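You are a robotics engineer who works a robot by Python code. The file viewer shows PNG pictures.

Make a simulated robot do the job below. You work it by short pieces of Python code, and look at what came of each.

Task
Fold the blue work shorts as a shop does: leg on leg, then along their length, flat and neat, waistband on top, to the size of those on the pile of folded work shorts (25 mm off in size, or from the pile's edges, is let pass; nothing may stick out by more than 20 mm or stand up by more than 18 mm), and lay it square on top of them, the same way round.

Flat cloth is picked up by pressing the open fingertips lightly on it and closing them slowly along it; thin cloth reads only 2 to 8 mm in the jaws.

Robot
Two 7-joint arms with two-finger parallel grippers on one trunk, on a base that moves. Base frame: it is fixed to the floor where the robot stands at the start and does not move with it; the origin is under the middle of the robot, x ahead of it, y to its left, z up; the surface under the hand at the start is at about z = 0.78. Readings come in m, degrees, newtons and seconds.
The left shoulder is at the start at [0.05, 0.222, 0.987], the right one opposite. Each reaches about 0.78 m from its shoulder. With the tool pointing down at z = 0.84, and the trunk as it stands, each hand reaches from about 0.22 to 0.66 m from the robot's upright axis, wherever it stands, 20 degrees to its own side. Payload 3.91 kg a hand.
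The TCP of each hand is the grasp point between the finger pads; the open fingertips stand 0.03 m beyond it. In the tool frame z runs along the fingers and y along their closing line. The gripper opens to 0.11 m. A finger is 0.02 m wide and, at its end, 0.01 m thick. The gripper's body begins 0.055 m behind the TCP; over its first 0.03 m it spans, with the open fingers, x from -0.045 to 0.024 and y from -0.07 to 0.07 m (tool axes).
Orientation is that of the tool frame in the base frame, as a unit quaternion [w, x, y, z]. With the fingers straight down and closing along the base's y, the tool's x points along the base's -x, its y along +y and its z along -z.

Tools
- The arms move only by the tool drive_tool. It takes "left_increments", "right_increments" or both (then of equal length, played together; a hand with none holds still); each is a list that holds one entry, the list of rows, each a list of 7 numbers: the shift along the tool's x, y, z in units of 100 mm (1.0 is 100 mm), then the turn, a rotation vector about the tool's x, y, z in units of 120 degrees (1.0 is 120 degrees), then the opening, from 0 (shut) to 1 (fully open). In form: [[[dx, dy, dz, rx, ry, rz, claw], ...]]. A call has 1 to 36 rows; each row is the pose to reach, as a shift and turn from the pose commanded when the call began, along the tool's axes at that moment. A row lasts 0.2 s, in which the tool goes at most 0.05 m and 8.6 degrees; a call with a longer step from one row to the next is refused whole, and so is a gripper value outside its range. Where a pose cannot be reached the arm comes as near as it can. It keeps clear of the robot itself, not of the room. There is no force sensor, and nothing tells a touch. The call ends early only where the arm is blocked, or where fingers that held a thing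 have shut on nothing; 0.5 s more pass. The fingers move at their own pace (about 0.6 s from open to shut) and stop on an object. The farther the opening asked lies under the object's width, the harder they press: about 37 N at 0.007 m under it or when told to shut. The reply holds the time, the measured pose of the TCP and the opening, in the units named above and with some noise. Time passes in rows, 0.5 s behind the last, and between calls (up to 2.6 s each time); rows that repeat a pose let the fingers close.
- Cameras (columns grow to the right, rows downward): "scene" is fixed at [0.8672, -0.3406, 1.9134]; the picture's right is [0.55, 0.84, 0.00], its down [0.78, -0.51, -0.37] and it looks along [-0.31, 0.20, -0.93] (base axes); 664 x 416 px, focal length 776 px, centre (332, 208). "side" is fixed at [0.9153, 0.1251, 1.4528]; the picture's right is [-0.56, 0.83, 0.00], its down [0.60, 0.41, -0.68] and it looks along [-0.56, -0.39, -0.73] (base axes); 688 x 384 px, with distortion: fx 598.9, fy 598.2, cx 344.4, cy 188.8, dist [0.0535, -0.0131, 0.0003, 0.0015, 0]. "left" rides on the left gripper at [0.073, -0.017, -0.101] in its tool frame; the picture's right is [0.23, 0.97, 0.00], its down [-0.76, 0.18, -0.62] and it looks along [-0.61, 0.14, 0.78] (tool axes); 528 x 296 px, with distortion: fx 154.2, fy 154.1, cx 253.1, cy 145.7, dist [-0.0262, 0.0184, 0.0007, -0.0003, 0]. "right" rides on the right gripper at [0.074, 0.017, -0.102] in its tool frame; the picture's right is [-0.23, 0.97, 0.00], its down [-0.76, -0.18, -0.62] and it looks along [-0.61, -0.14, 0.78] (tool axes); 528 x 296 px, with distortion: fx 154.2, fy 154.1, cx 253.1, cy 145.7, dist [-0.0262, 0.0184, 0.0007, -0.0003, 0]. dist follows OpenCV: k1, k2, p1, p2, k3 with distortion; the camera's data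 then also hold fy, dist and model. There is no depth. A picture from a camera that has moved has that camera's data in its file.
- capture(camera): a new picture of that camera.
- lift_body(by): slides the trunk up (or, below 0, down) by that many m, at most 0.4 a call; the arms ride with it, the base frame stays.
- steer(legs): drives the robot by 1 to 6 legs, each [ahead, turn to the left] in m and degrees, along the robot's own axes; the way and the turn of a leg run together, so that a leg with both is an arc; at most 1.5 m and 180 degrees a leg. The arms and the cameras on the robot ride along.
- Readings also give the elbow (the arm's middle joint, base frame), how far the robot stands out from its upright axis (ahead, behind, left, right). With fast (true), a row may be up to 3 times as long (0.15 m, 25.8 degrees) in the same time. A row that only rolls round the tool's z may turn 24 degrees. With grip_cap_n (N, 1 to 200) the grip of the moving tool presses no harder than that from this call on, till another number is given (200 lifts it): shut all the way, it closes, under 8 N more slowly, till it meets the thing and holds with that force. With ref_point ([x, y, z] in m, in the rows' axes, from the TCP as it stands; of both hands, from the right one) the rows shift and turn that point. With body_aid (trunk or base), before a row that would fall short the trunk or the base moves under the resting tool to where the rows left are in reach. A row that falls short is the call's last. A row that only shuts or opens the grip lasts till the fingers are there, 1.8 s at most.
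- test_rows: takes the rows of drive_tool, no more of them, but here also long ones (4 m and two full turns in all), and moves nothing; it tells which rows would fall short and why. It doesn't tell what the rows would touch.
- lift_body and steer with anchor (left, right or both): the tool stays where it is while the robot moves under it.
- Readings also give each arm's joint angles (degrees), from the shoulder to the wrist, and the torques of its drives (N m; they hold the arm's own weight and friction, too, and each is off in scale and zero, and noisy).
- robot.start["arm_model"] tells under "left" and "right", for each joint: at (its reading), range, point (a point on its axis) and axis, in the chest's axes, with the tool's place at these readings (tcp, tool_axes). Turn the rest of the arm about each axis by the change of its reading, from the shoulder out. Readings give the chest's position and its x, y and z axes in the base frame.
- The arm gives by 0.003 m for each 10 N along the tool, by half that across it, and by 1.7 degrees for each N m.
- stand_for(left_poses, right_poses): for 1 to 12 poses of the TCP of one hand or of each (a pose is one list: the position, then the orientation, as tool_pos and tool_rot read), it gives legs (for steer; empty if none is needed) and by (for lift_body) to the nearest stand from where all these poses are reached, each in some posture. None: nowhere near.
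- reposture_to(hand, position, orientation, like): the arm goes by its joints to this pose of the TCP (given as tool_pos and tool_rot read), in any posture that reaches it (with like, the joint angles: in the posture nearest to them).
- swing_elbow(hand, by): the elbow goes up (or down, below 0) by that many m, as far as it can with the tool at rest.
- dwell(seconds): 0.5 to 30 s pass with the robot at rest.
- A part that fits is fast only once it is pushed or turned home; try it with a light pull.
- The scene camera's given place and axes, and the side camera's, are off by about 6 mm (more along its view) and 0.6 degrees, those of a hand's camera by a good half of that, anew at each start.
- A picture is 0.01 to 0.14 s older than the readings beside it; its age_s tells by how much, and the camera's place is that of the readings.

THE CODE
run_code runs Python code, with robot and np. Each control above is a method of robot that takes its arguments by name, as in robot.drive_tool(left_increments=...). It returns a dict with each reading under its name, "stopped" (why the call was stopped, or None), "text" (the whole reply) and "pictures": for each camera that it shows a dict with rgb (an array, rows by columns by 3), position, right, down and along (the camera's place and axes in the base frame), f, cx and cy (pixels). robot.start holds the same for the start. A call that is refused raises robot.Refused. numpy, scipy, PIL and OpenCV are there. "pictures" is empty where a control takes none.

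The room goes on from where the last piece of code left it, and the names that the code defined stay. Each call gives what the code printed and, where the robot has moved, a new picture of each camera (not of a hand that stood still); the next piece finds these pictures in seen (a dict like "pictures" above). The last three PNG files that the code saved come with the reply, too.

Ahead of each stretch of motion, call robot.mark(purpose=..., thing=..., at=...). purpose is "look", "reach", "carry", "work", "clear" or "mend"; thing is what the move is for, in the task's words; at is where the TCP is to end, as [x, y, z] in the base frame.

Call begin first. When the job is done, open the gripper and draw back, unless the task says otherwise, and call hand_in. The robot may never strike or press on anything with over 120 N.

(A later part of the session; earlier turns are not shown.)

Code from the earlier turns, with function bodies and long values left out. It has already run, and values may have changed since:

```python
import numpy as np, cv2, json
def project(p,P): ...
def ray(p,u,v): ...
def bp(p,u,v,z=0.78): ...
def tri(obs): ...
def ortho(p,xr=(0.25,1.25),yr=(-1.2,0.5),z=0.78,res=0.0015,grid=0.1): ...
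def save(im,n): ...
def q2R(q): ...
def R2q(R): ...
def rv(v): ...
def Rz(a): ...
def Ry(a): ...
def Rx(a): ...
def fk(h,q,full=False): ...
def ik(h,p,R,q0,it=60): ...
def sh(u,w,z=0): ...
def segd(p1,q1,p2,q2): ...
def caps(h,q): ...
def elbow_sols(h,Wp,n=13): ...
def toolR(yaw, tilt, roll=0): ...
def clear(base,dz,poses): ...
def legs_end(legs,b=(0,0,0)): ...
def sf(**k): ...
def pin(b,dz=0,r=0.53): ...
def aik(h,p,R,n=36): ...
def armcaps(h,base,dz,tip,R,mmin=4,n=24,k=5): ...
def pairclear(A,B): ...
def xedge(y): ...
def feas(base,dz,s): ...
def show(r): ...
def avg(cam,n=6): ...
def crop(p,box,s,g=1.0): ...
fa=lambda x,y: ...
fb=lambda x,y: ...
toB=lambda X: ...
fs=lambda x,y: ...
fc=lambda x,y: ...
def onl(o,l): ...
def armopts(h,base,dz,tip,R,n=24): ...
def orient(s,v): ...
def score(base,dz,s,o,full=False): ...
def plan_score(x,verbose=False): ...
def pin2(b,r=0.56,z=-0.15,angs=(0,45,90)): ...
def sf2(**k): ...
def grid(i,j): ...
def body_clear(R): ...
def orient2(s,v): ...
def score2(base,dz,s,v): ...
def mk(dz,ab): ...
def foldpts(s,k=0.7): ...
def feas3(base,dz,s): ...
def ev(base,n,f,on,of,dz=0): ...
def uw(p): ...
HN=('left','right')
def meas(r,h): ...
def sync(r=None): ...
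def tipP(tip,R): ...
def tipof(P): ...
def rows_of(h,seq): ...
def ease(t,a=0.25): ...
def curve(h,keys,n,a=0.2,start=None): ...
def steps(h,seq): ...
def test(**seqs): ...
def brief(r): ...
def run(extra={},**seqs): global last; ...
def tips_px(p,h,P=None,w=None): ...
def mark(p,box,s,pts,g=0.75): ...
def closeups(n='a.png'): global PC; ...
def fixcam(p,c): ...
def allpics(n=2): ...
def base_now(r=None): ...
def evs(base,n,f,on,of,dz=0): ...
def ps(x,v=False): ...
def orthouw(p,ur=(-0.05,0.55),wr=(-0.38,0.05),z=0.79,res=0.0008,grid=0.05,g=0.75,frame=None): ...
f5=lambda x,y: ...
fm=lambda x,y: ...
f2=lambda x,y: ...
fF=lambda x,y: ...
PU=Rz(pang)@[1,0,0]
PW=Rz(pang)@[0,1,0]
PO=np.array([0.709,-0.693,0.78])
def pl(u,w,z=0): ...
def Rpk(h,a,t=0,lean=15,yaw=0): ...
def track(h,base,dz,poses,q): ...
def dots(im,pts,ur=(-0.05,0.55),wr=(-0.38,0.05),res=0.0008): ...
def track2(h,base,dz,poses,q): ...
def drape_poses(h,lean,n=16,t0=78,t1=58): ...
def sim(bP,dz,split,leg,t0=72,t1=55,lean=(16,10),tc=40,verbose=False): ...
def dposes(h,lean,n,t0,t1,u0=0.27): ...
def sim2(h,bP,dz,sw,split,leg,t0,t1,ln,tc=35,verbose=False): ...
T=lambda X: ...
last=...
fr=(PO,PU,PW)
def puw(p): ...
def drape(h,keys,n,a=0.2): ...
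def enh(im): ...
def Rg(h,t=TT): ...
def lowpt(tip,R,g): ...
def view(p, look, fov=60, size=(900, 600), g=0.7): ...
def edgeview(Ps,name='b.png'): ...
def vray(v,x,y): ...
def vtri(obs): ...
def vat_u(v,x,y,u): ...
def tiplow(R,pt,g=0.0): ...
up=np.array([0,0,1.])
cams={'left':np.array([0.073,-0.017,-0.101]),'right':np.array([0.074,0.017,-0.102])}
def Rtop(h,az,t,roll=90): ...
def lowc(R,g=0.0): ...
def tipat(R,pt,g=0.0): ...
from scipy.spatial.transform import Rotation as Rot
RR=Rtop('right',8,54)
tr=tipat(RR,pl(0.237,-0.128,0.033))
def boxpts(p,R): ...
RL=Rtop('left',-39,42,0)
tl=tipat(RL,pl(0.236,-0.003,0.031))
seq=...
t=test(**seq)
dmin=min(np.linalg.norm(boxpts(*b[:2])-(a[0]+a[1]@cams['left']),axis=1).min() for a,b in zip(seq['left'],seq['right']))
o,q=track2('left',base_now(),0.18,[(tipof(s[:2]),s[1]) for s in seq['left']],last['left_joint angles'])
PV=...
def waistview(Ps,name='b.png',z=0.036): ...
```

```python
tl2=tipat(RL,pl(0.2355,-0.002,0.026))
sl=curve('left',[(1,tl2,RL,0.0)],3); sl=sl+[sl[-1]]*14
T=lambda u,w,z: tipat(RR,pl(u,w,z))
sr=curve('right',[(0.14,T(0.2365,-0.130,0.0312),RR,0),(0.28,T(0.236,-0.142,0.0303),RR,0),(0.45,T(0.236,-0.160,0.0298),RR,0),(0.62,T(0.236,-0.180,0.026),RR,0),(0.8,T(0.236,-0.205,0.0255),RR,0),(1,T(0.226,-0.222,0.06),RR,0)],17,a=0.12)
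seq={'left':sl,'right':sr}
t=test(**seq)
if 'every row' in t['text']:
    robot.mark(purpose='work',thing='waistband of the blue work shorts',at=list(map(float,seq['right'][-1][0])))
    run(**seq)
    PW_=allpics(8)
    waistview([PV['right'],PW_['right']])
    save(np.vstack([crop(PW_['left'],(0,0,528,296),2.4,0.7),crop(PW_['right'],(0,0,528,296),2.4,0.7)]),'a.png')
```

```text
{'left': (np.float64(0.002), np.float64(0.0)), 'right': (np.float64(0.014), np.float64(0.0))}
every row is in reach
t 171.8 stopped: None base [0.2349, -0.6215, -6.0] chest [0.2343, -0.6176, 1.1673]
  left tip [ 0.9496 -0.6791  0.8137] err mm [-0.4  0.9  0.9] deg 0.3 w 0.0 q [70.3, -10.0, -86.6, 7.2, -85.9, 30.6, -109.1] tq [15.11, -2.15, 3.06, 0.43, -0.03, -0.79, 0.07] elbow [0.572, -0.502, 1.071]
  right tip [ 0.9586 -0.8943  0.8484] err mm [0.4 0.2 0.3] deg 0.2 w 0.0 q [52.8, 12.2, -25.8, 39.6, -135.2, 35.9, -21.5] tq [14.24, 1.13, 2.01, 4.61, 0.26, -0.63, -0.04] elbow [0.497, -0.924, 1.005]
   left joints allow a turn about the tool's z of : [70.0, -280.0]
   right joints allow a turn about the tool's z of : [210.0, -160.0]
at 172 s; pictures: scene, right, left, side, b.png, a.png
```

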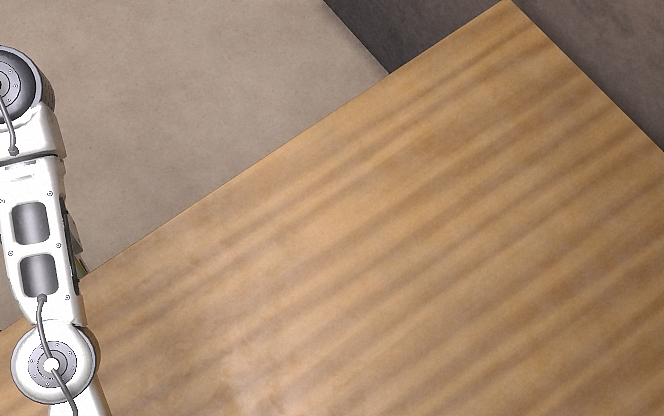

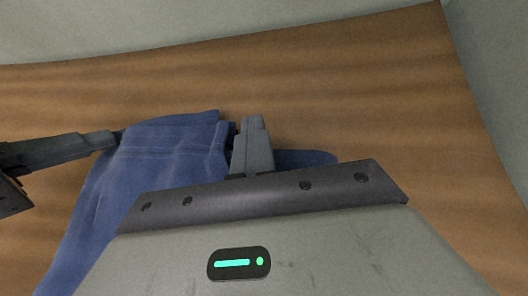

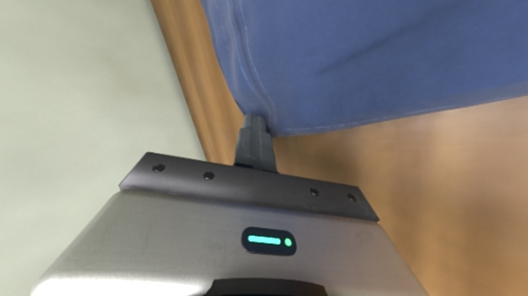

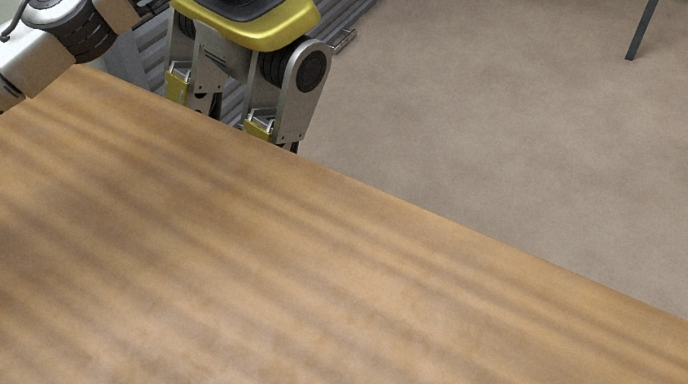

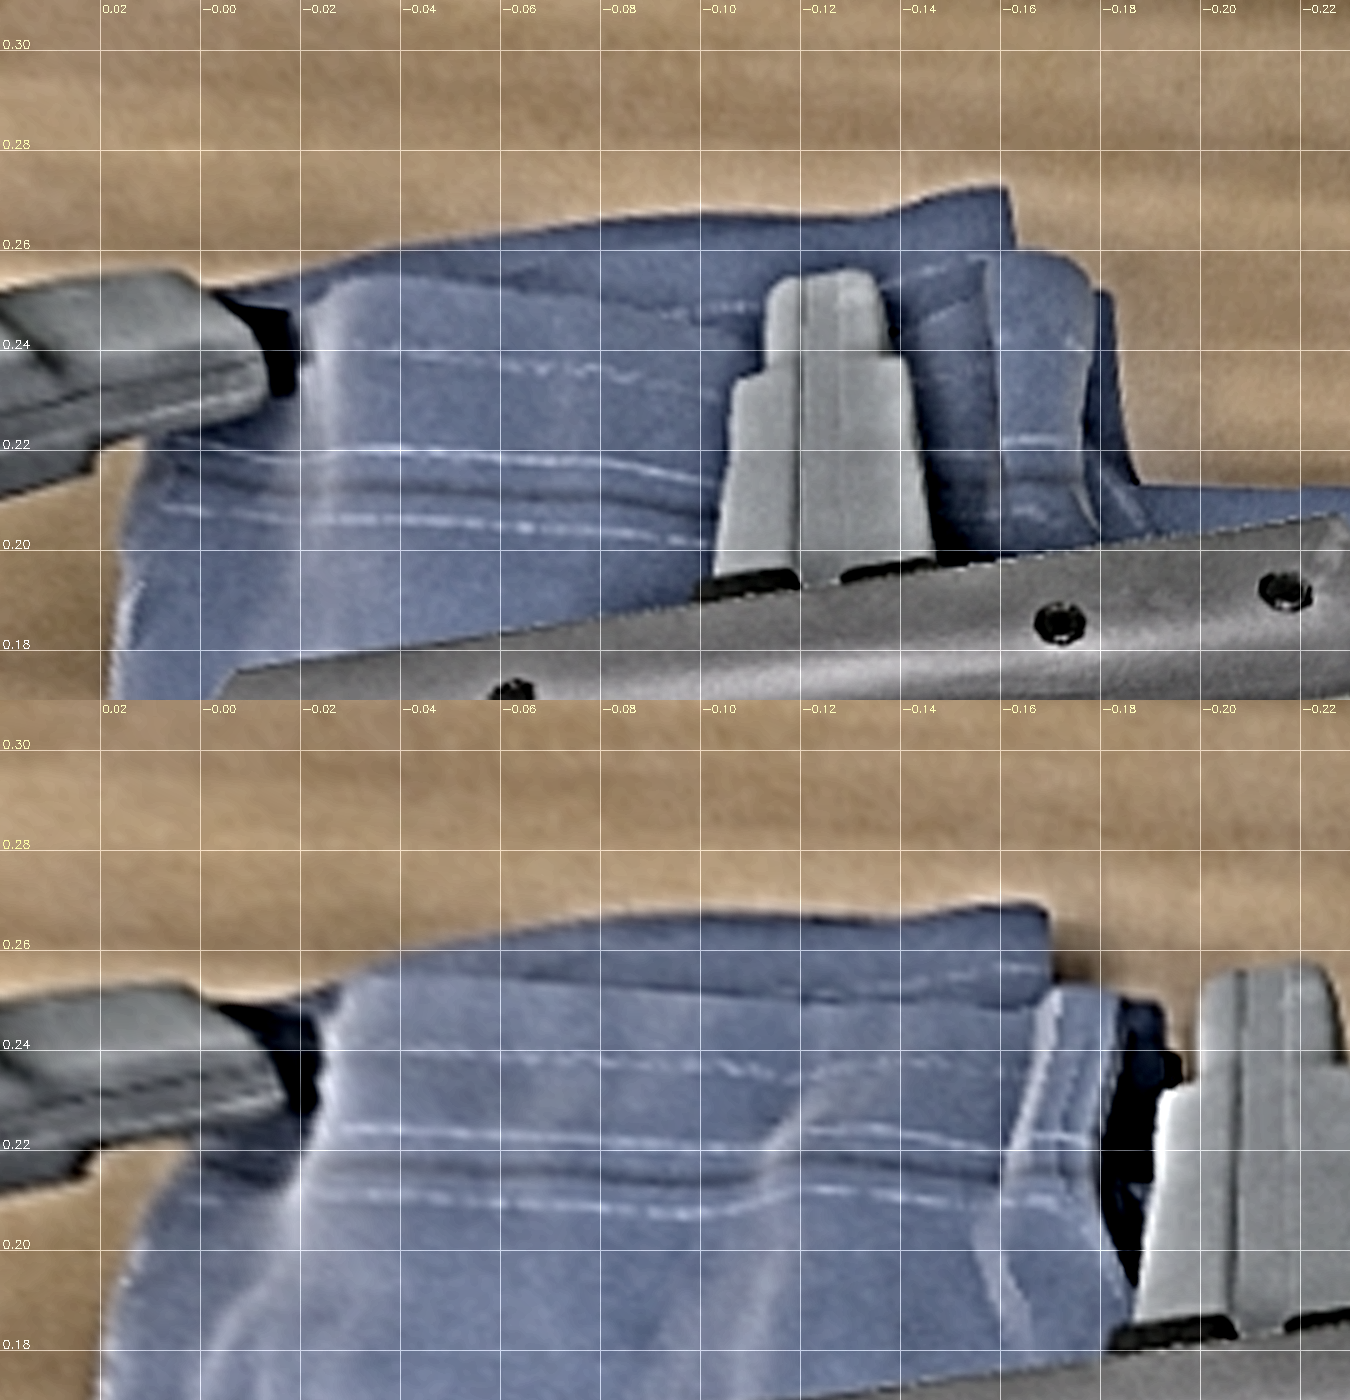

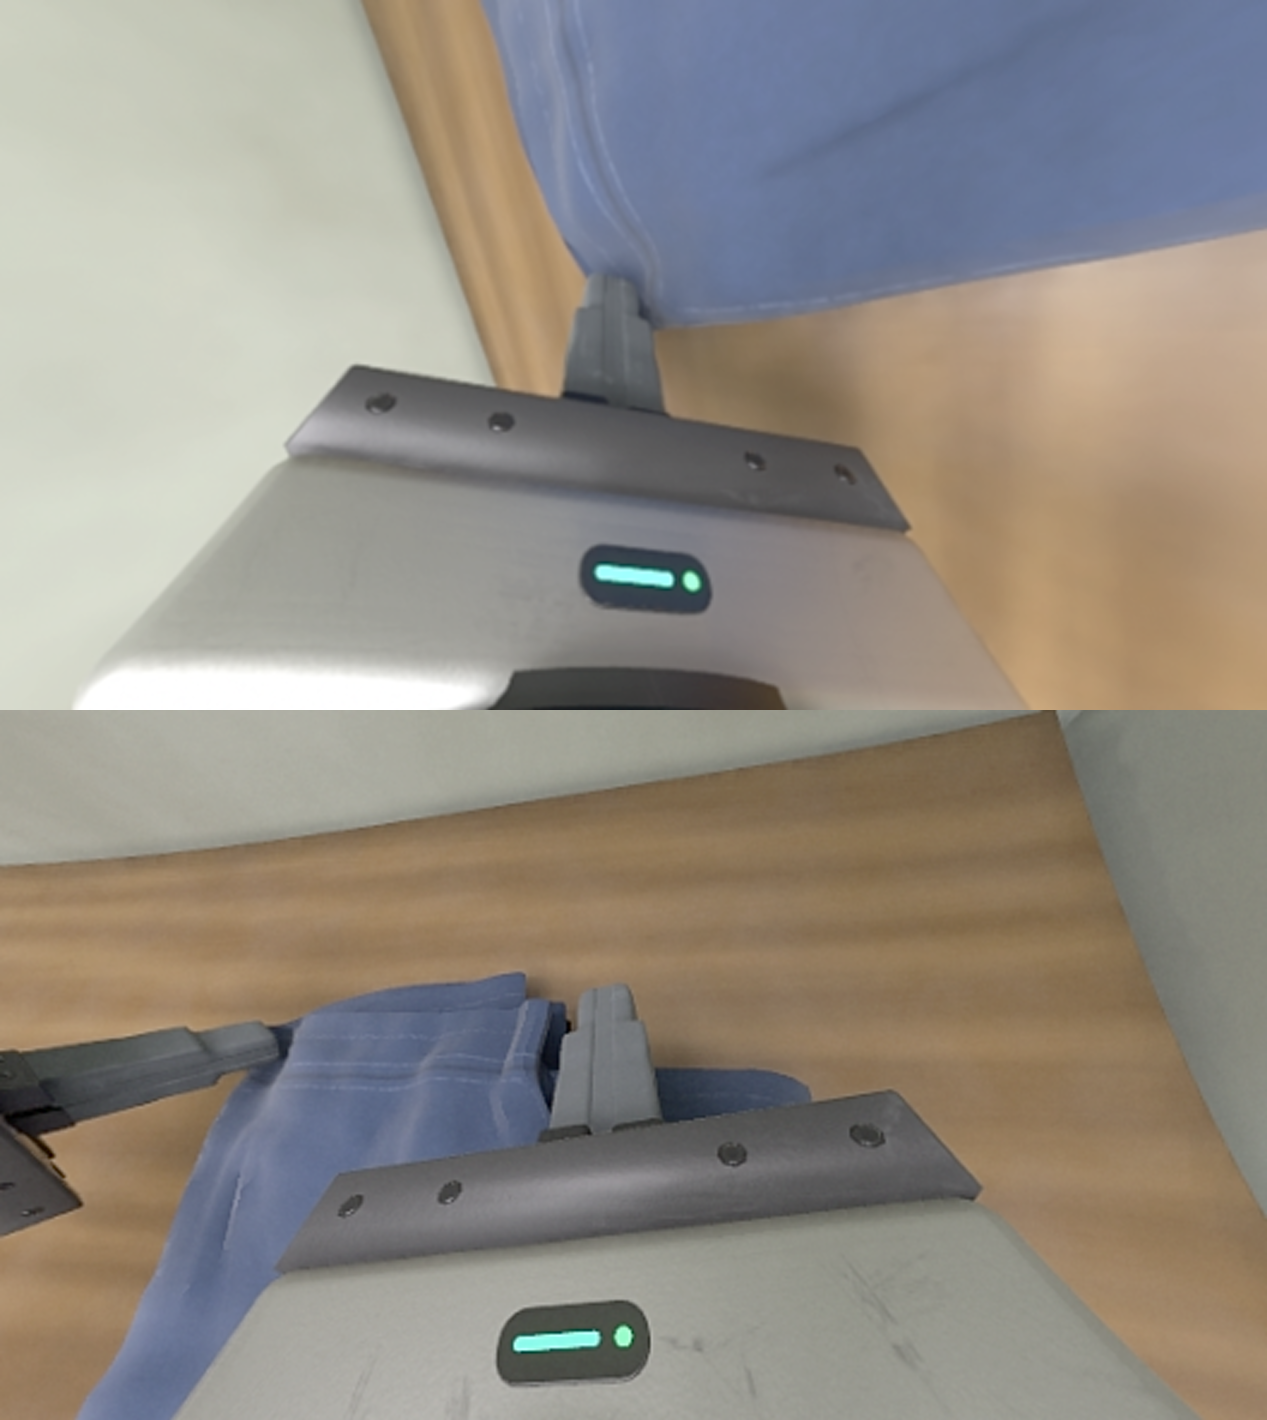

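```python
RL2=Rtop('left',-34,43,-10)
seq={'left':curve('left',[(0.5,tl2+up*0.025-PU*0.003,RL,0.0),(1,pl(0.215,0.0,0.09),RL2,0.0)],7)}
t=test(**seq)
if 'every row' in t['text']:
    robot.mark(purpose='clear',thing='waistband of the blue work shorts',at=list(map(float,seq['left'][-1][0])))
    run(**seq)
    PX=allpics(12)
    waistview([PX['right'],PX['left']],z=0.04)
    print(puw(PX['right']['position']),puw(PX['left']['position']))
    A,va=view(PX['left'],pl(0.23,-0.04,0.04),70,(900,700),0.6)
    B,vb=view(PX['right'],pl(0.23,-0.09,0.04),70,(900,700),0.6)
    save(np.hstack([enh(A),enh(B)]),'a.png')
```

```text
{'left': (np.float64(0.016), np.float64(2.6))}
every row is in reach
t 174.0 stopped: None base [0.2349, -0.6215, -6.0] chest [0.2343, -0.6176, 1.1662]
  left tip [ 0.9226 -0.6748  0.8709] err mm [-0.7  0.5  0.9] deg 0.3 w 0.0 q [81.7, 9.7, -104.7, 53.7, -113.9, 34.3, -61.6] tq [15.1, -0.64, 6.67, -1.16, -0.3, -0.77, 0.02] elbow [0.602, -0.402, 1.118]
  right tip [ 0.9586 -0.894   0.8478] err mm [ 0.4  0.5 -0.3] deg 0.2 w 0.0 q [52.8, 12.2, -25.7, 39.7, -135.2, 36.0, -21.5] tq [14.64, 1.09, 2.09, 4.98, 0.18, -0.7, -0.03] elbow [0.497, -0.924, 1.0041]
   left joints allow a turn about the tool's z of : [110.0, -270.0]
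[ 0.172  -0.2468  0.205 ] [ 0.1013 -0.0146  0.1886]
at 174 s; pictures: scene, left, side, b.png, a.png
```

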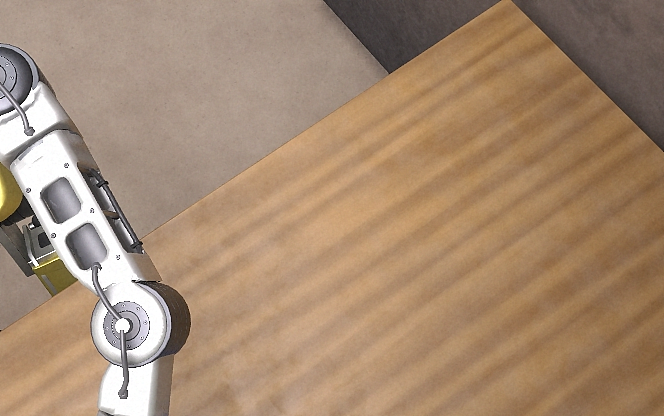

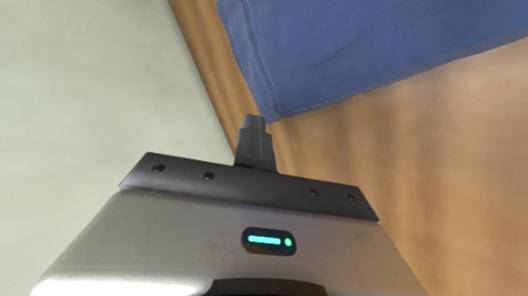

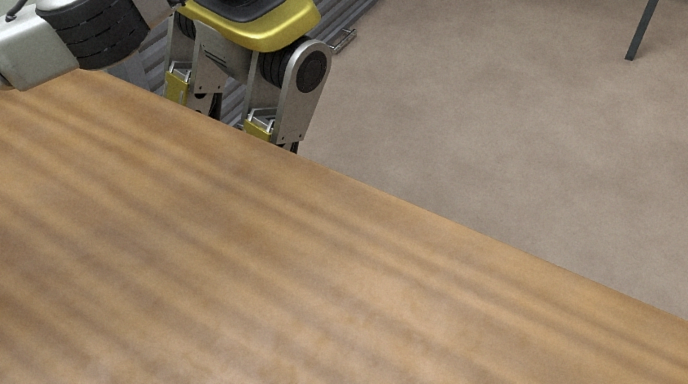

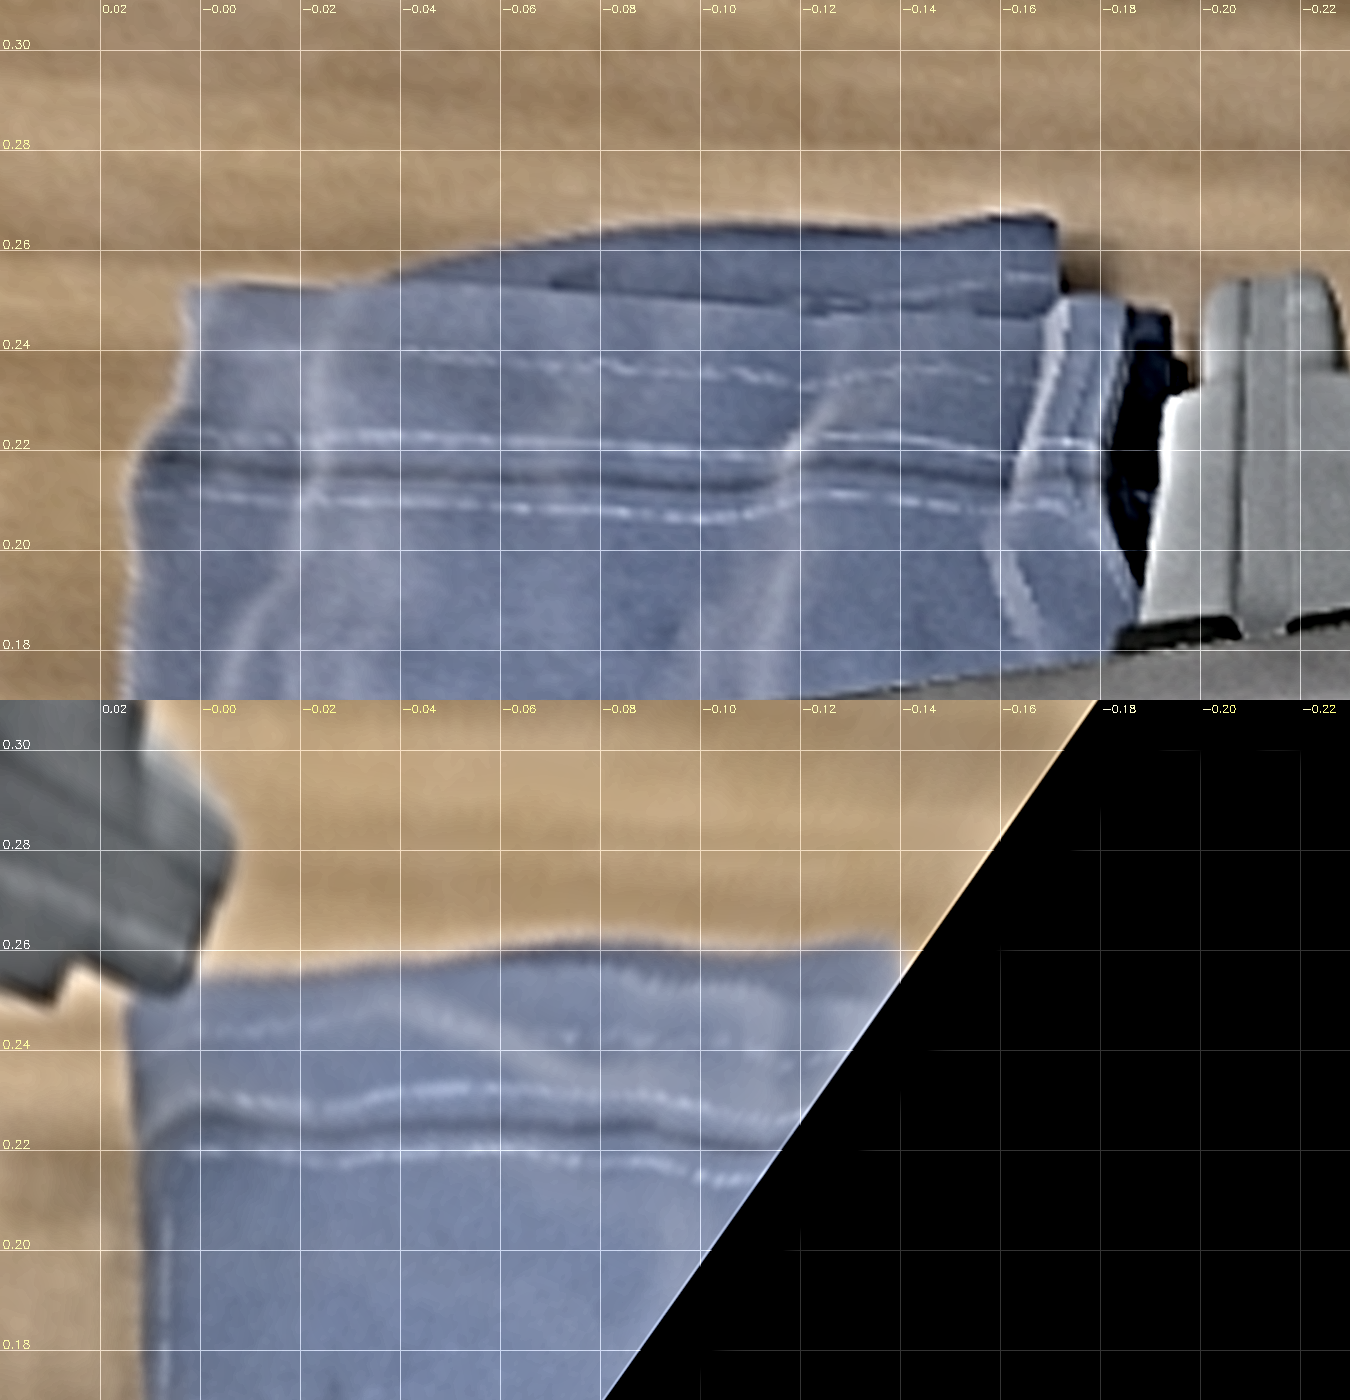

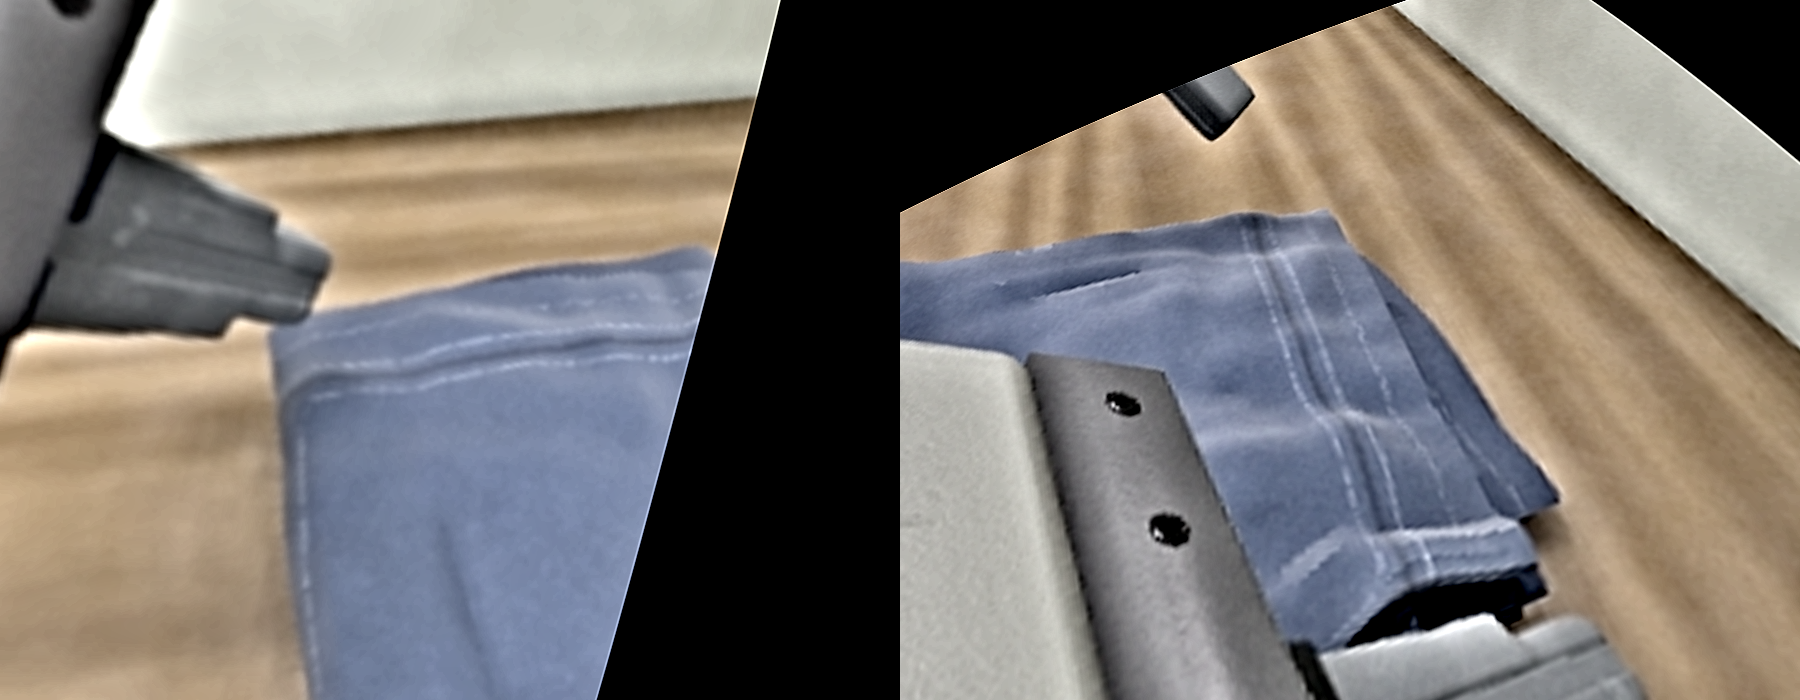

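```python
RN=Rtop('left',-14,49,-90)
print(RN[:,0].round(2),RN[:,1].round(2),RN[:,2].round(2))
hv=pl(0.004,-0.055,0.070)
print('cam',puw(tipP(hv,RN)[0]+RN@cams['left']))
seq={'left':curve('left',[(0.5,pl(0.10,-0.025,0.105),Rtop('left',-24,45,-55),0.3),(1,hv,RN,0.5)],14)}
t=test(**seq)
print([puw(s[0]+s[1]@cams['left']).round(3).tolist() for s in seq['left'][1::2]])
o,q=track2('left',base_now(),0.18,[(tipof(s[:2]),s[1]) for s in seq['left']],last['left_joint angles'])
for x in o[1::2]: print(x)
```

```text
[-0.65  0.11 -0.75] [0.16 0.99 0.  ] [ 0.74 -0.12 -0.66]
cam [-0.1425 -0.036   0.1008]
{'left': (np.float64(0.022), np.float64(6.9))}
every row is in reach
[[0.082, -0.016, 0.188], [0.031, -0.022, 0.182], [-0.017, -0.024, 0.169], [-0.06, -0.027, 0.156], [-0.098, -0.031, 0.136], [-0.131, -0.035, 0.111], [-0.142, -0.036, 0.101]]
([83, 11, -107, 59, -119, 36, -58], [0.6, -0.4, 1.13], 34, np.float64(0.0))
([87, 12, -111, 72, -129, 42, -53], [0.6, -0.39, 1.15], 35, np.float64(0.0))
([90, 10, -115, 82, -136, 49, -53], [0.61, -0.4, 1.16], 28, np.float64(0.0))
([92, 7, -118, 88, -139, 56, -54], [0.61, -0.42, 1.17], 25, np.float64(0.0))
([93, 1, -121, 91, -141, 63, -56], [0.6, -0.44, 1.17], 23, np.float64(0.0))
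([92, -5, -124, 92, -142, 69, -58], [0.6, -0.48, 1.17], 18, np.float64(0.0))
([91, -8, -126, 91, -142, 71, -59], [0.59, -0.49, 1.16], 15, np.float64(0.0))
at 174 s; pictures: scene, side
```

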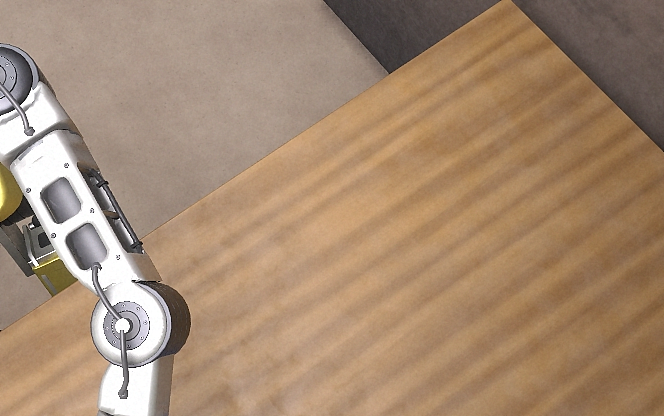

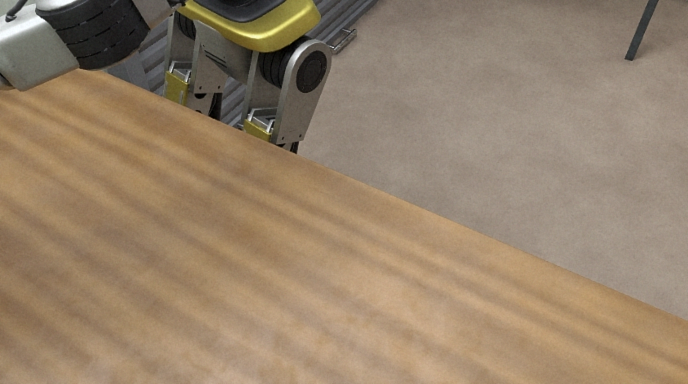

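```python
RN=Rtop('left',-4,49,-90)
hv=pl(0.008,-0.05,0.070)
seq={'left':curve('left',[(0.5,pl(0.105,-0.025,0.105),Rtop('left',-20,45,-52),0.3),(1,hv,RN,0.5)],14)}
t=test(**seq)
o,q=track2('left',base_now(),0.18,[(tipof(s[:2]),s[1]) for s in seq['left']],last['left_joint angles']); print(o[-1])
if 'every row' in t['text']:
    robot.mark(purpose='reach',thing='near fold of the blue work shorts',at=list(map(float,seq['left'][-1][0])))
    run(**seq)
    PY=allpics(16)
    print(puw(PY['left']['position']))
    A,va=view(PY['left'],pl(0.2,-0.11,0.04),100,(1800,600),0.7)
    B,vb=view(PY['left'],pl(0.24,-0.11,0.04),50,(1800,500),0.7)
    save(np.vstack([enh(A),enh(B)]),'a.png')
```

```text
{'left': (np.float64(0.021), np.float64(6.0))}
every row is in reach
([90, -12, -125, 86, -136, 76, -55], [0.59, -0.51, 1.16], 11, np.float64(0.0))
t 177.2 stopped: None base [0.2349, -0.6215, -6.0] chest [0.2344, -0.6176, 1.1662]
  left tip [ 0.7205 -0.742   0.8499] err mm [-0.6  0.2 -0.1] deg 0.1 w 0.055 q [89.9, -11.1, -124.1, 86.1, -136.4, 77.1, -55.8] tq [11.8, -0.05, 6.62, -1.2, -0.77, 0.23, 0.1] elbow [0.587, -0.506, 1.154]
  right tip [ 0.9587 -0.8939  0.8478] err mm [ 0.5  0.6 -0.3] deg 0.2 w 0.0 q [52.8, 12.2, -25.7, 39.7, -135.2, 36.0, -21.5] tq [14.45, 1.14, 2.12, 4.93, 0.21, -0.69, -0.05] elbow [0.497, -0.924, 1.0041]
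   left joints allow a turn about the tool's z of : [120.0, -250.0]
[-0.1395 -0.0573  0.1003]
at 177 s; pictures: scene, left, side, a.png
```

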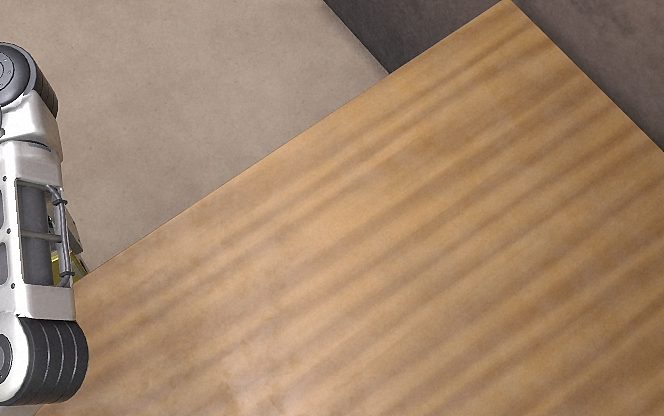

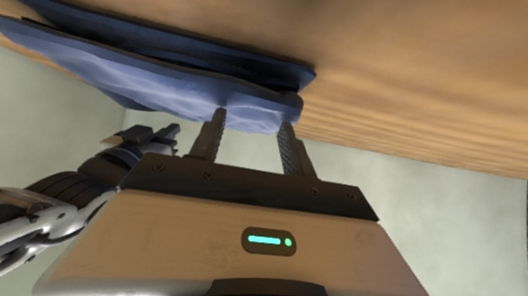

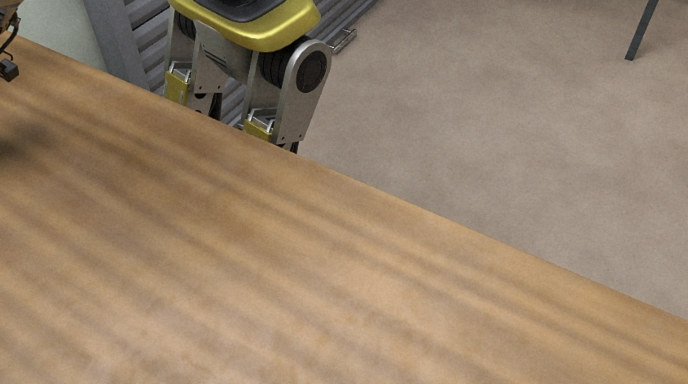

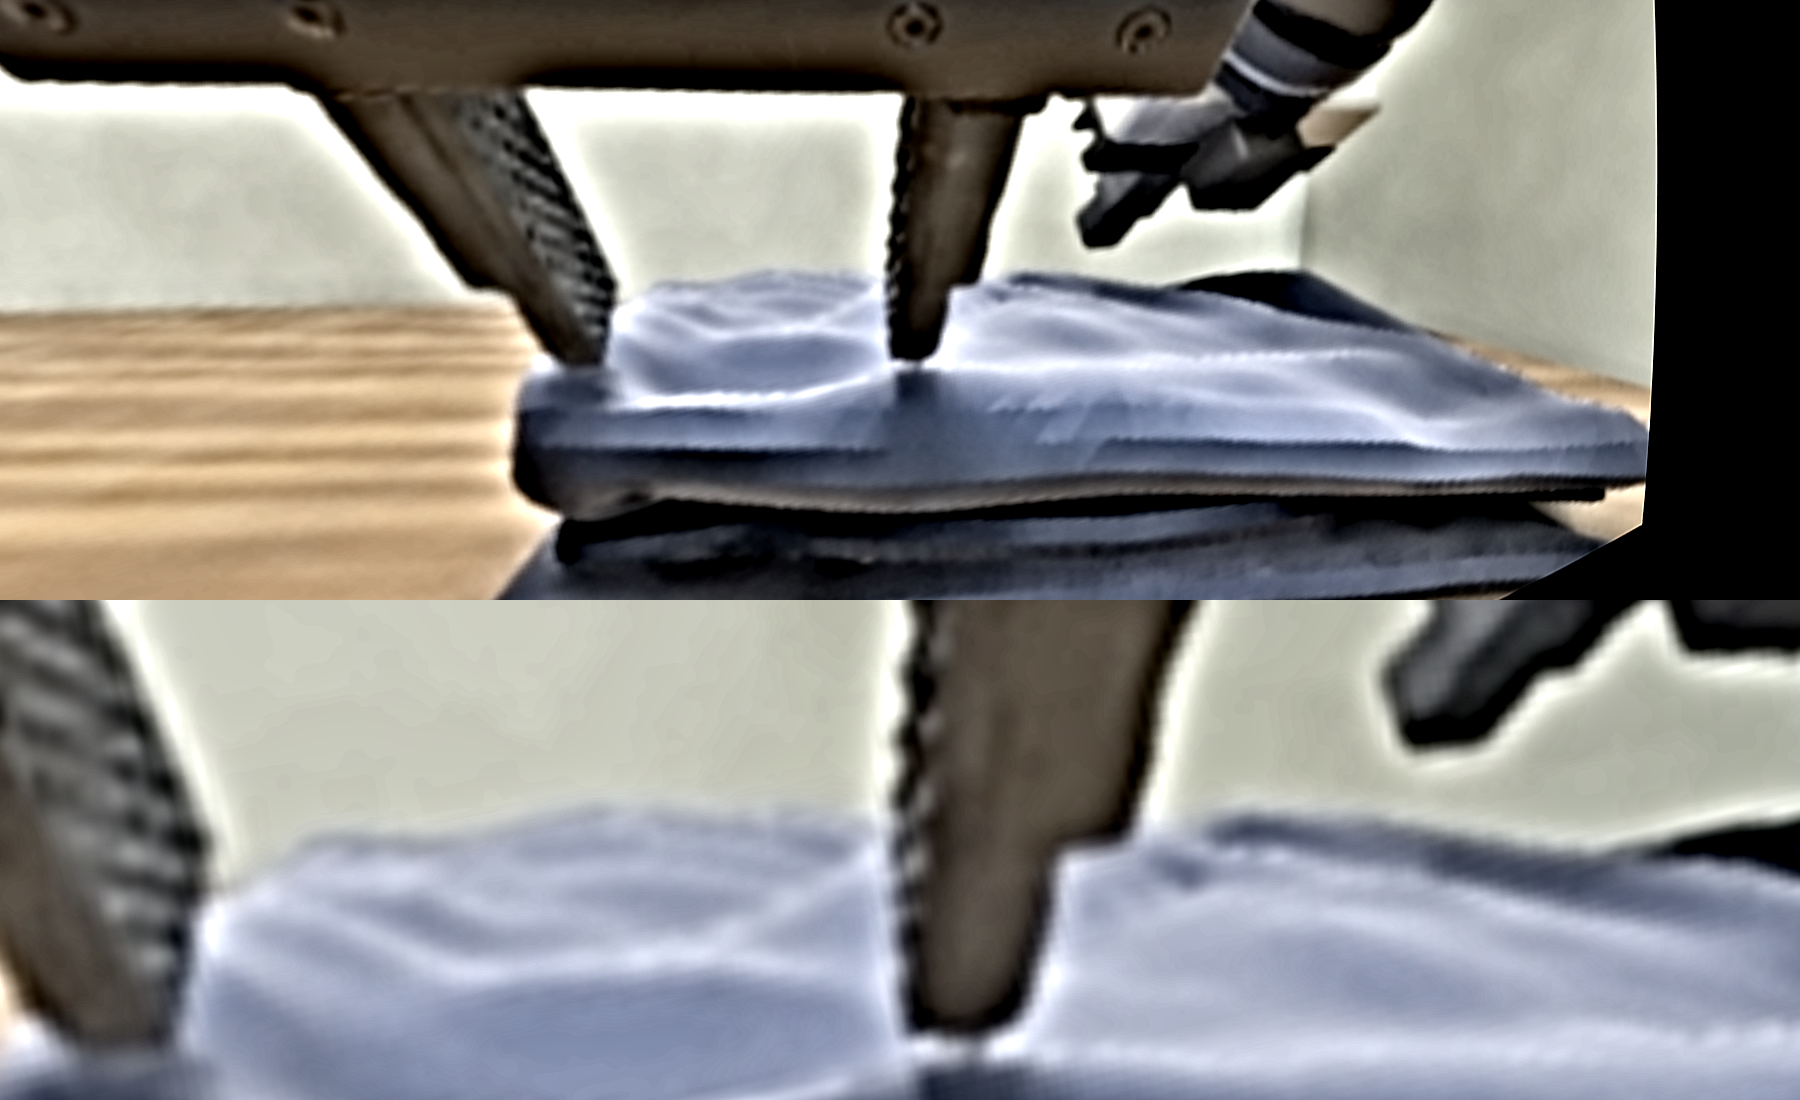

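```python
def front(p,u,wr=(-0.33,0.05),zr=(0.0,0.08),res=0.0002,g=0.7):
    ws=np.arange(wr[1],wr[0],-res); zs=np.arange(zr[1],zr[0],-res); Z,Wg=np.meshgrid(zs,ws,indexing='ij')
    Pn=PO+u*PU+Wg[...,None]*PW+Z[...,None]*np.array([0,0,1.])
    uv=project(p,Pn).astype(np.float32)
    im=cv2.remap(np.ascontiguousarray((255*(p['rgb']/255.)**g).astype(np.uint8)),uv[...,0],uv[...,1],cv2.INTER_CUBIC); ov=im.copy()
    for z in np.arange(zr[0],zr[1],0.01):
        r_=int(round((zr[1]-z)/res)); cv2.line(ov,(0,r_),(im.shape[1],r_),(255,0,0),1)
        for I in(im,ov): cv2.putText(I,f'{z*1000:.0f}',(2,r_-2),0,0.45,(255,255,0),1)
    for w in np.arange(np.ceil(wr[0]/0.05)*0.05,wr[1],0.05):
        c=int(round((wr[1]-w)/res)); cv2.line(ov,(c,0),(c,im.shape[0]),(255,0,0),1)
        for I in(im,ov): cv2.putText(I,f'{w:.2f} (u={u})',(c+2,12),0,0.4,(255,255,0),1)
    return cv2.addWeighted(im,0.7,ov,0.3,0)
save(np.vstack([front(PY['left'],u) for u in(0.226,0.1,0.008)]),'a.png')
```

```text
at 177 s; pictures: a.png
```

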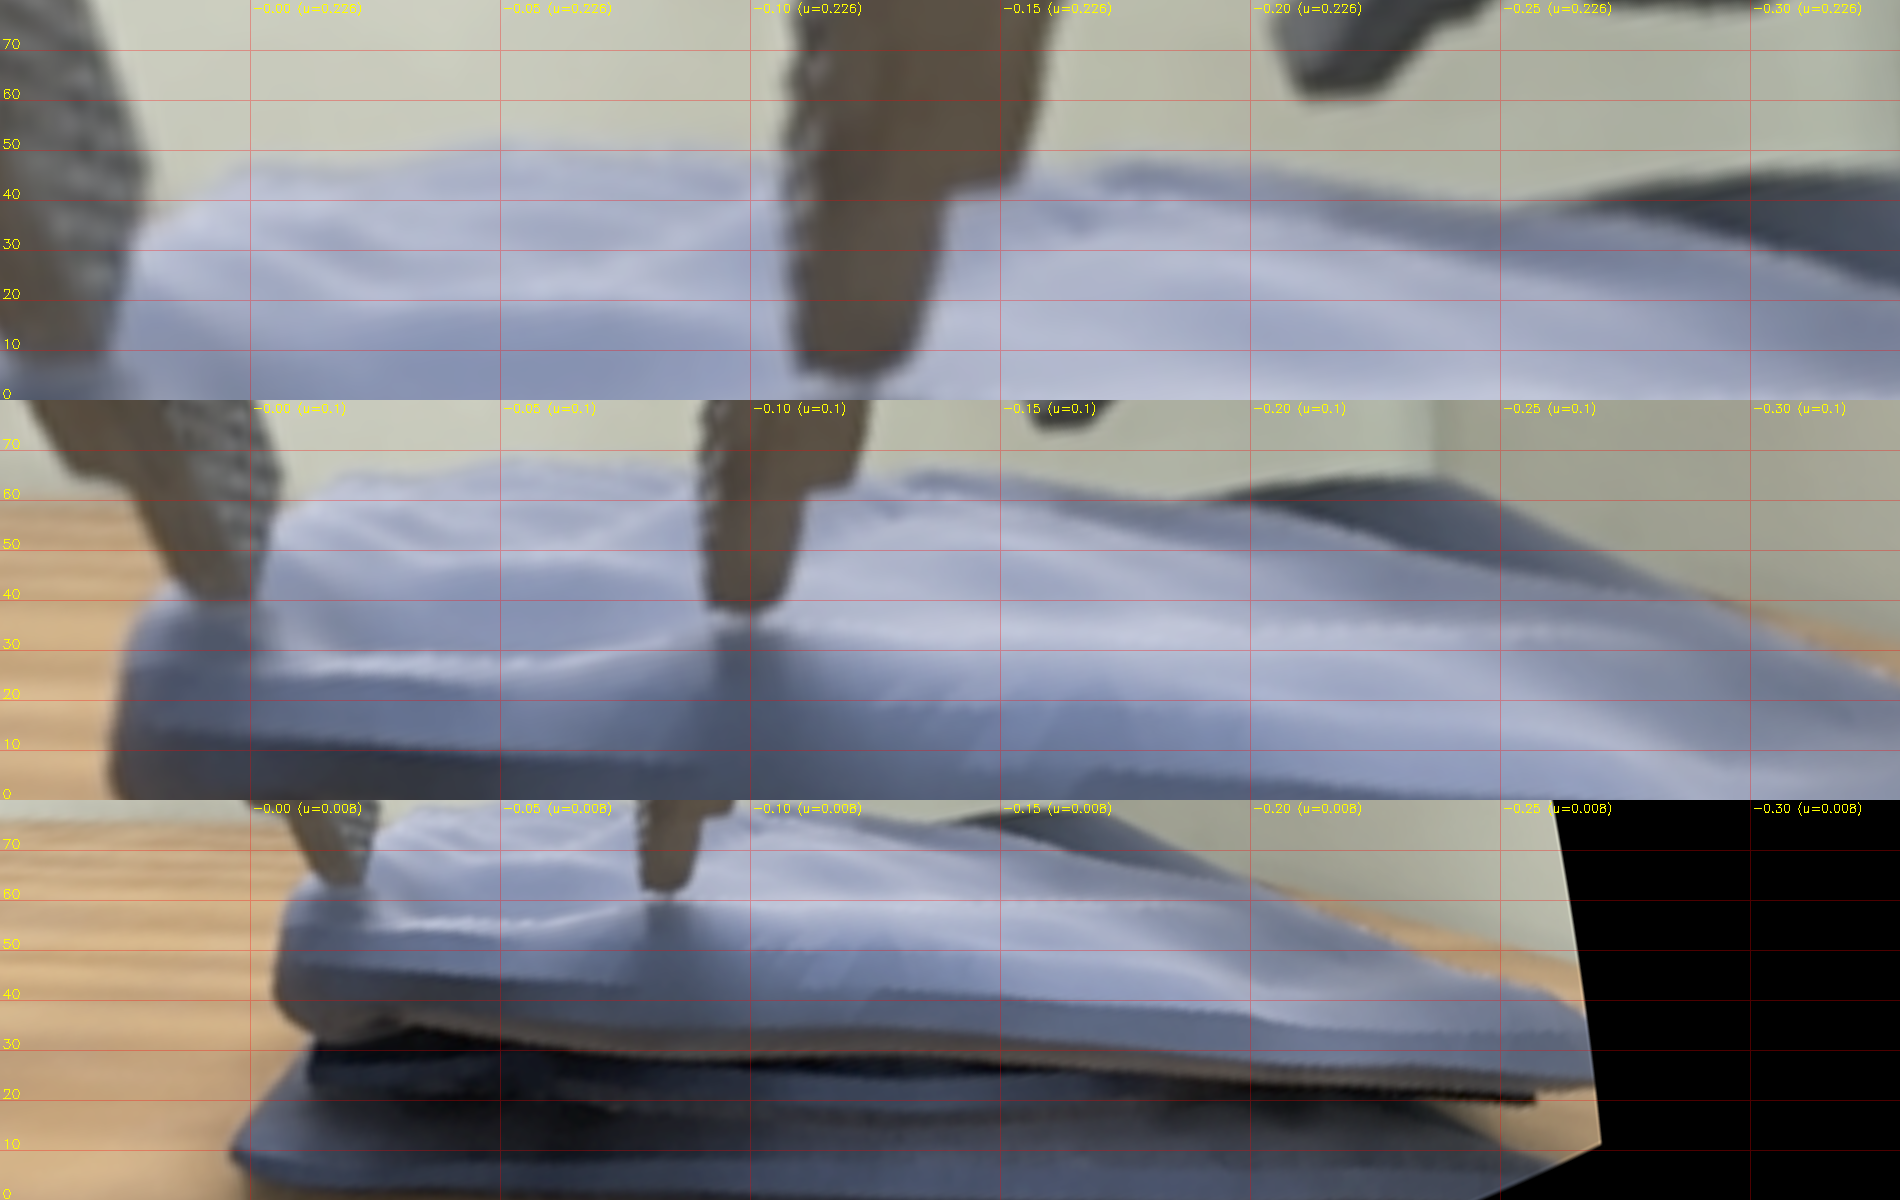

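```python
def camat(h,tip,R): return puw(tipP(tip,R)[0]+R@cams[h])
for az,tt,ro,tip in((15,48,170,(0.20,-0.335,0.075)),(20,46,180,(0.19,-0.33,0.06)),(10,48,180,(0.21,-0.335,0.07)),(20,50,150,(0.19,-0.335,0.065))):
    R=Rtop('right',az,tt,ro); a=pl(*tip)
    s=curve('right',[(0.5,pl(0.21,-0.29,0.10),Rot.from_matrix(RR).as_matrix()@Rot.from_rotvec(Rot.from_matrix(RR.T@R).as_rotvec()*0.5).as_matrix(),0),(1,a,R,0)],15)
    o,q=track2('right',base_now(),0.18,[(tipof(x[:2]),x[1]) for x in s],last['right_joint angles'])
    B_=np.array([puw(p) for p in boxpts(*s[-1][:2])]); 
    print(az,tt,ro,'cam',camat('right',a,R),'cam y',(s[-1][0]+R@cams['right'])[1].round(3),'bodylow',B_[B_[:,2].argmin()],o[-1], 'wrist',(a-0.25*R[:,2]).round(3))
```

```text
15 48 170 cam [ 0.1224 -0.4343  0.1604] cam y -1.116 bodylow [ 0.0811 -0.3336  0.0748] ([69, 17, -5, 8, -126, 46, 17], [0.52, -0.96, 1.08], 6, np.float64(0.003)) wrist [ 0.761 -1.073  1.022]
20 46 180 cam [ 0.115  -0.4361  0.1395] cam y -1.118 bodylow [ 0.0715 -0.3253  0.0687] ([66, 18, -10, 12, -122, 50, 25], [0.52, -0.96, 1.07], 10, np.float64(0.008)) wrist [ 0.762 -1.081  1.014]
10 48 180 cam [ 0.115  -0.4269  0.1457] cam y -1.109 bodylow [ 0.0939 -0.3098  0.0749] ([69, 15, -2, 8, -133, 42, 33], [0.53, -0.95, 1.08], 6, np.float64(0.004)) wrist [ 0.766 -1.057  1.017]
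20 50 150 cam [ 0.1333 -0.4329  0.1669] cam y -1.114 bodylow [ 0.0772 -0.3718  0.056 ] ([67, 18, -8, 8, -116, 49, -12], [0.52, -0.96, 1.08], 6, np.float64(0.005)) wrist [ 0.752 -1.091  1.006]
at 177 s; pictures: none, as the robot has not moved
```

```python
p=PX['right']
save(crop(p,(0,0,528,296),3,0.7),'a.png')
for px in((441,3),(456,52),(480,115),(505,175)):
    print(px,bp(p,*px).round(3))
def visible(h,P,R,pt):
    c=P+R@cams[h]
    if h=='right': r_,d_,a_=np.array([-0.23,0.97,0]),np.array([-0.76,-0.18,-0.62]),np.array([-0.61,-0.14,0.78])
    v=R.T@(pt-c); z=v@a_
    x=253.1+154.2*(v@r_)/z; y=145.7+154.1*(v@d_)/z
    if z<=0 or not(5<x<523 and 5<y<290): return False,(x,y)
    body=y>195-(x-140)*0.15-6 and 110-(y-235)*0.7<x<415+(y-200)*1.0
    fing=222<x<280 and y>110
    return (not body and not fing),(round(x),round(y))
targets=[pl(0.13,-0.30,0.03),pl(0.165,-0.295,0.025),pl(0.195,-0.295,0.025),pl(0.165,-0.29,0.055),pl(0.21,-0.30,0.02)]
res=[]
for az in(-15,-5,5,15):
 for tt in(42,48,54):
  for ro in(160,180,205,230):
   R=Rtop('right',az,tt,ro)
   for tu in(0.10,0.13,0.16,0.19):
    for tw in(-0.32,-0.34):
     for tz in(0.04,0.06,0.08):
      a=pl(tu,tw,tz); P=tipP(a,R)[0]; c=P+R@cams['right']
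      B_=boxpts(P,R); Bu=np.stack([(B_-PO)@PU,(B_-PO)@PW,B_[:,2]-0.78],1)
      over=Bu[:,1]>-0.315
      if (over.any() and Bu[over,2].min()<0.06) or Bu[:,2].min()<0.02 or c[1]<-1.115: continue
      nv=sum(visible('right',P,R,t_)[0] for t_ in targets)
      d=puw(c)-np.array([0.18,-0.295,0.03])
      res.append((nv,np.degrees(np.arctan2(d[2],-d[1])).round(0),az,tt,ro,tu,tw,tz,puw(c).round(3).tolist()))
res=[r for r in res if r[0]>=5]; res.sort(key=lambda r:r[1])
for r in res[:15]: print(r)
print()
for r in [r for r in res if r[4]<=180][:15]: print(r)
```

```text
(441, 3) [ 1.163 -1.127  0.78 ]
(456, 52) [ 1.083 -1.131  0.78 ]
(480, 115) [ 0.997 -1.136  0.78 ]
(505, 175) [ 0.932 -1.138  0.78 ]
(5, np.float64(24.0), 15, 54, 230, 0.19, -0.34, 0.06, [0.057, -0.411, 0.083])
(5, np.float64(31.0), 5, 54, 205, 0.19, -0.34, 0.06, [0.062, -0.411, 0.1])
(5, np.float64(31.0), 15, 48, 230, 0.19, -0.34, 0.06, [0.06, -0.41, 0.098])
(5, np.float64(31.0), 15, 54, 205, 0.19, -0.32, 0.06, [0.076, -0.413, 0.1])
(5, np.float64(32.0), 15, 54, 230, 0.16, -0.34, 0.08, [0.027, -0.411, 0.103])
(5, np.float64(32.0), 15, 54, 230, 0.19, -0.34, 0.08, [0.057, -0.411, 0.103])
(5, np.float64(35.0), 15, 48, 230, 0.19, -0.32, 0.06, [0.06, -0.39, 0.098])
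(5, np.float64(36.0), 5, 48, 205, 0.19, -0.34, 0.06, [0.066, -0.411, 0.114])
(5, np.float64(37.0), 5, 48, 230, 0.19, -0.34, 0.06, [0.05, -0.387, 0.098])
(5, np.float64(37.0), 15, 48, 230, 0.16, -0.34, 0.08, [0.03, -0.41, 0.118])
(5, np.float64(37.0), 15, 48, 230, 0.19, -0.34, 0.08, [0.06, -0.41, 0.118])
(5, np.float64(37.0), 15, 54, 205, 0.19, -0.32, 0.08, [0.076, -0.413, 0.12])
(5, np.float64(37.0), 15, 54, 230, 0.16, -0.32, 0.08, [0.027, -0.391, 0.103])
(5, np.float64(37.0), 15, 54, 230, 0.19, -0.32, 0.08, [0.057, -0.391, 0.103])
(5, np.float64(38.0), 5, 54, 205, 0.16, -0.34, 0.08, [0.032, -0.411, 0.12])

(5, np.float64(41.0), 5, 54, 180, 0.19, -0.34, 0.08, [0.08, -0.424, 0.144])
(5, np.float64(42.0), 15, 54, 180, 0.1, -0.32, 0.08, [0.006, -0.422, 0.144])
(5, np.float64(42.0), 15, 54, 180, 0.19, -0.32, 0.08, [0.096, -0.422, 0.144])
(5, np.float64(45.0), 15, 48, 180, 0.1, -0.32, 0.08, [0.013, -0.42, 0.156])
(5, np.float64(45.0), 15, 48, 180, 0.19, -0.32, 0.08, [0.103, -0.42, 0.156])
(5, np.float64(46.0), -5, 54, 180, 0.19, -0.34, 0.08, [0.067, -0.404, 0.144])
(5, np.float64(46.0), 5, 54, 180, 0.19, -0.32, 0.08, [0.08, -0.404, 0.144])
(5, np.float64(49.0), -5, 48, 180, 0.19, -0.34, 0.08, [0.074, -0.404, 0.156])
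(5, np.float64(49.0), 5, 48, 180, 0.19, -0.32, 0.08, [0.087, -0.403, 0.156])
(5, np.float64(50.0), 15, 48, 160, 0.1, -0.32, 0.08, [0.031, -0.417, 0.175])
(5, np.float64(52.0), -5, 54, 180, 0.19, -0.32, 0.08, [0.067, -0.384, 0.144])
(5, np.float64(52.0), 5, 42, 180, 0.19, -0.32, 0.08, [0.096, -0.402, 0.167])
(5, np.float64(52.0), 15, 42, 160, 0.1, -0.32, 0.08, [0.041, -0.414, 0.184])
(5, np.float64(53.0), -15, 54, 180, 0.19, -0.34, 0.08, [0.058, -0.381, 0.144])
(5, np.float64(55.0), -15, 48, 180, 0.19, -0.34, 0.08, [0.065, -0.383, 0.156])
at 177 s; pictures: a.png
```

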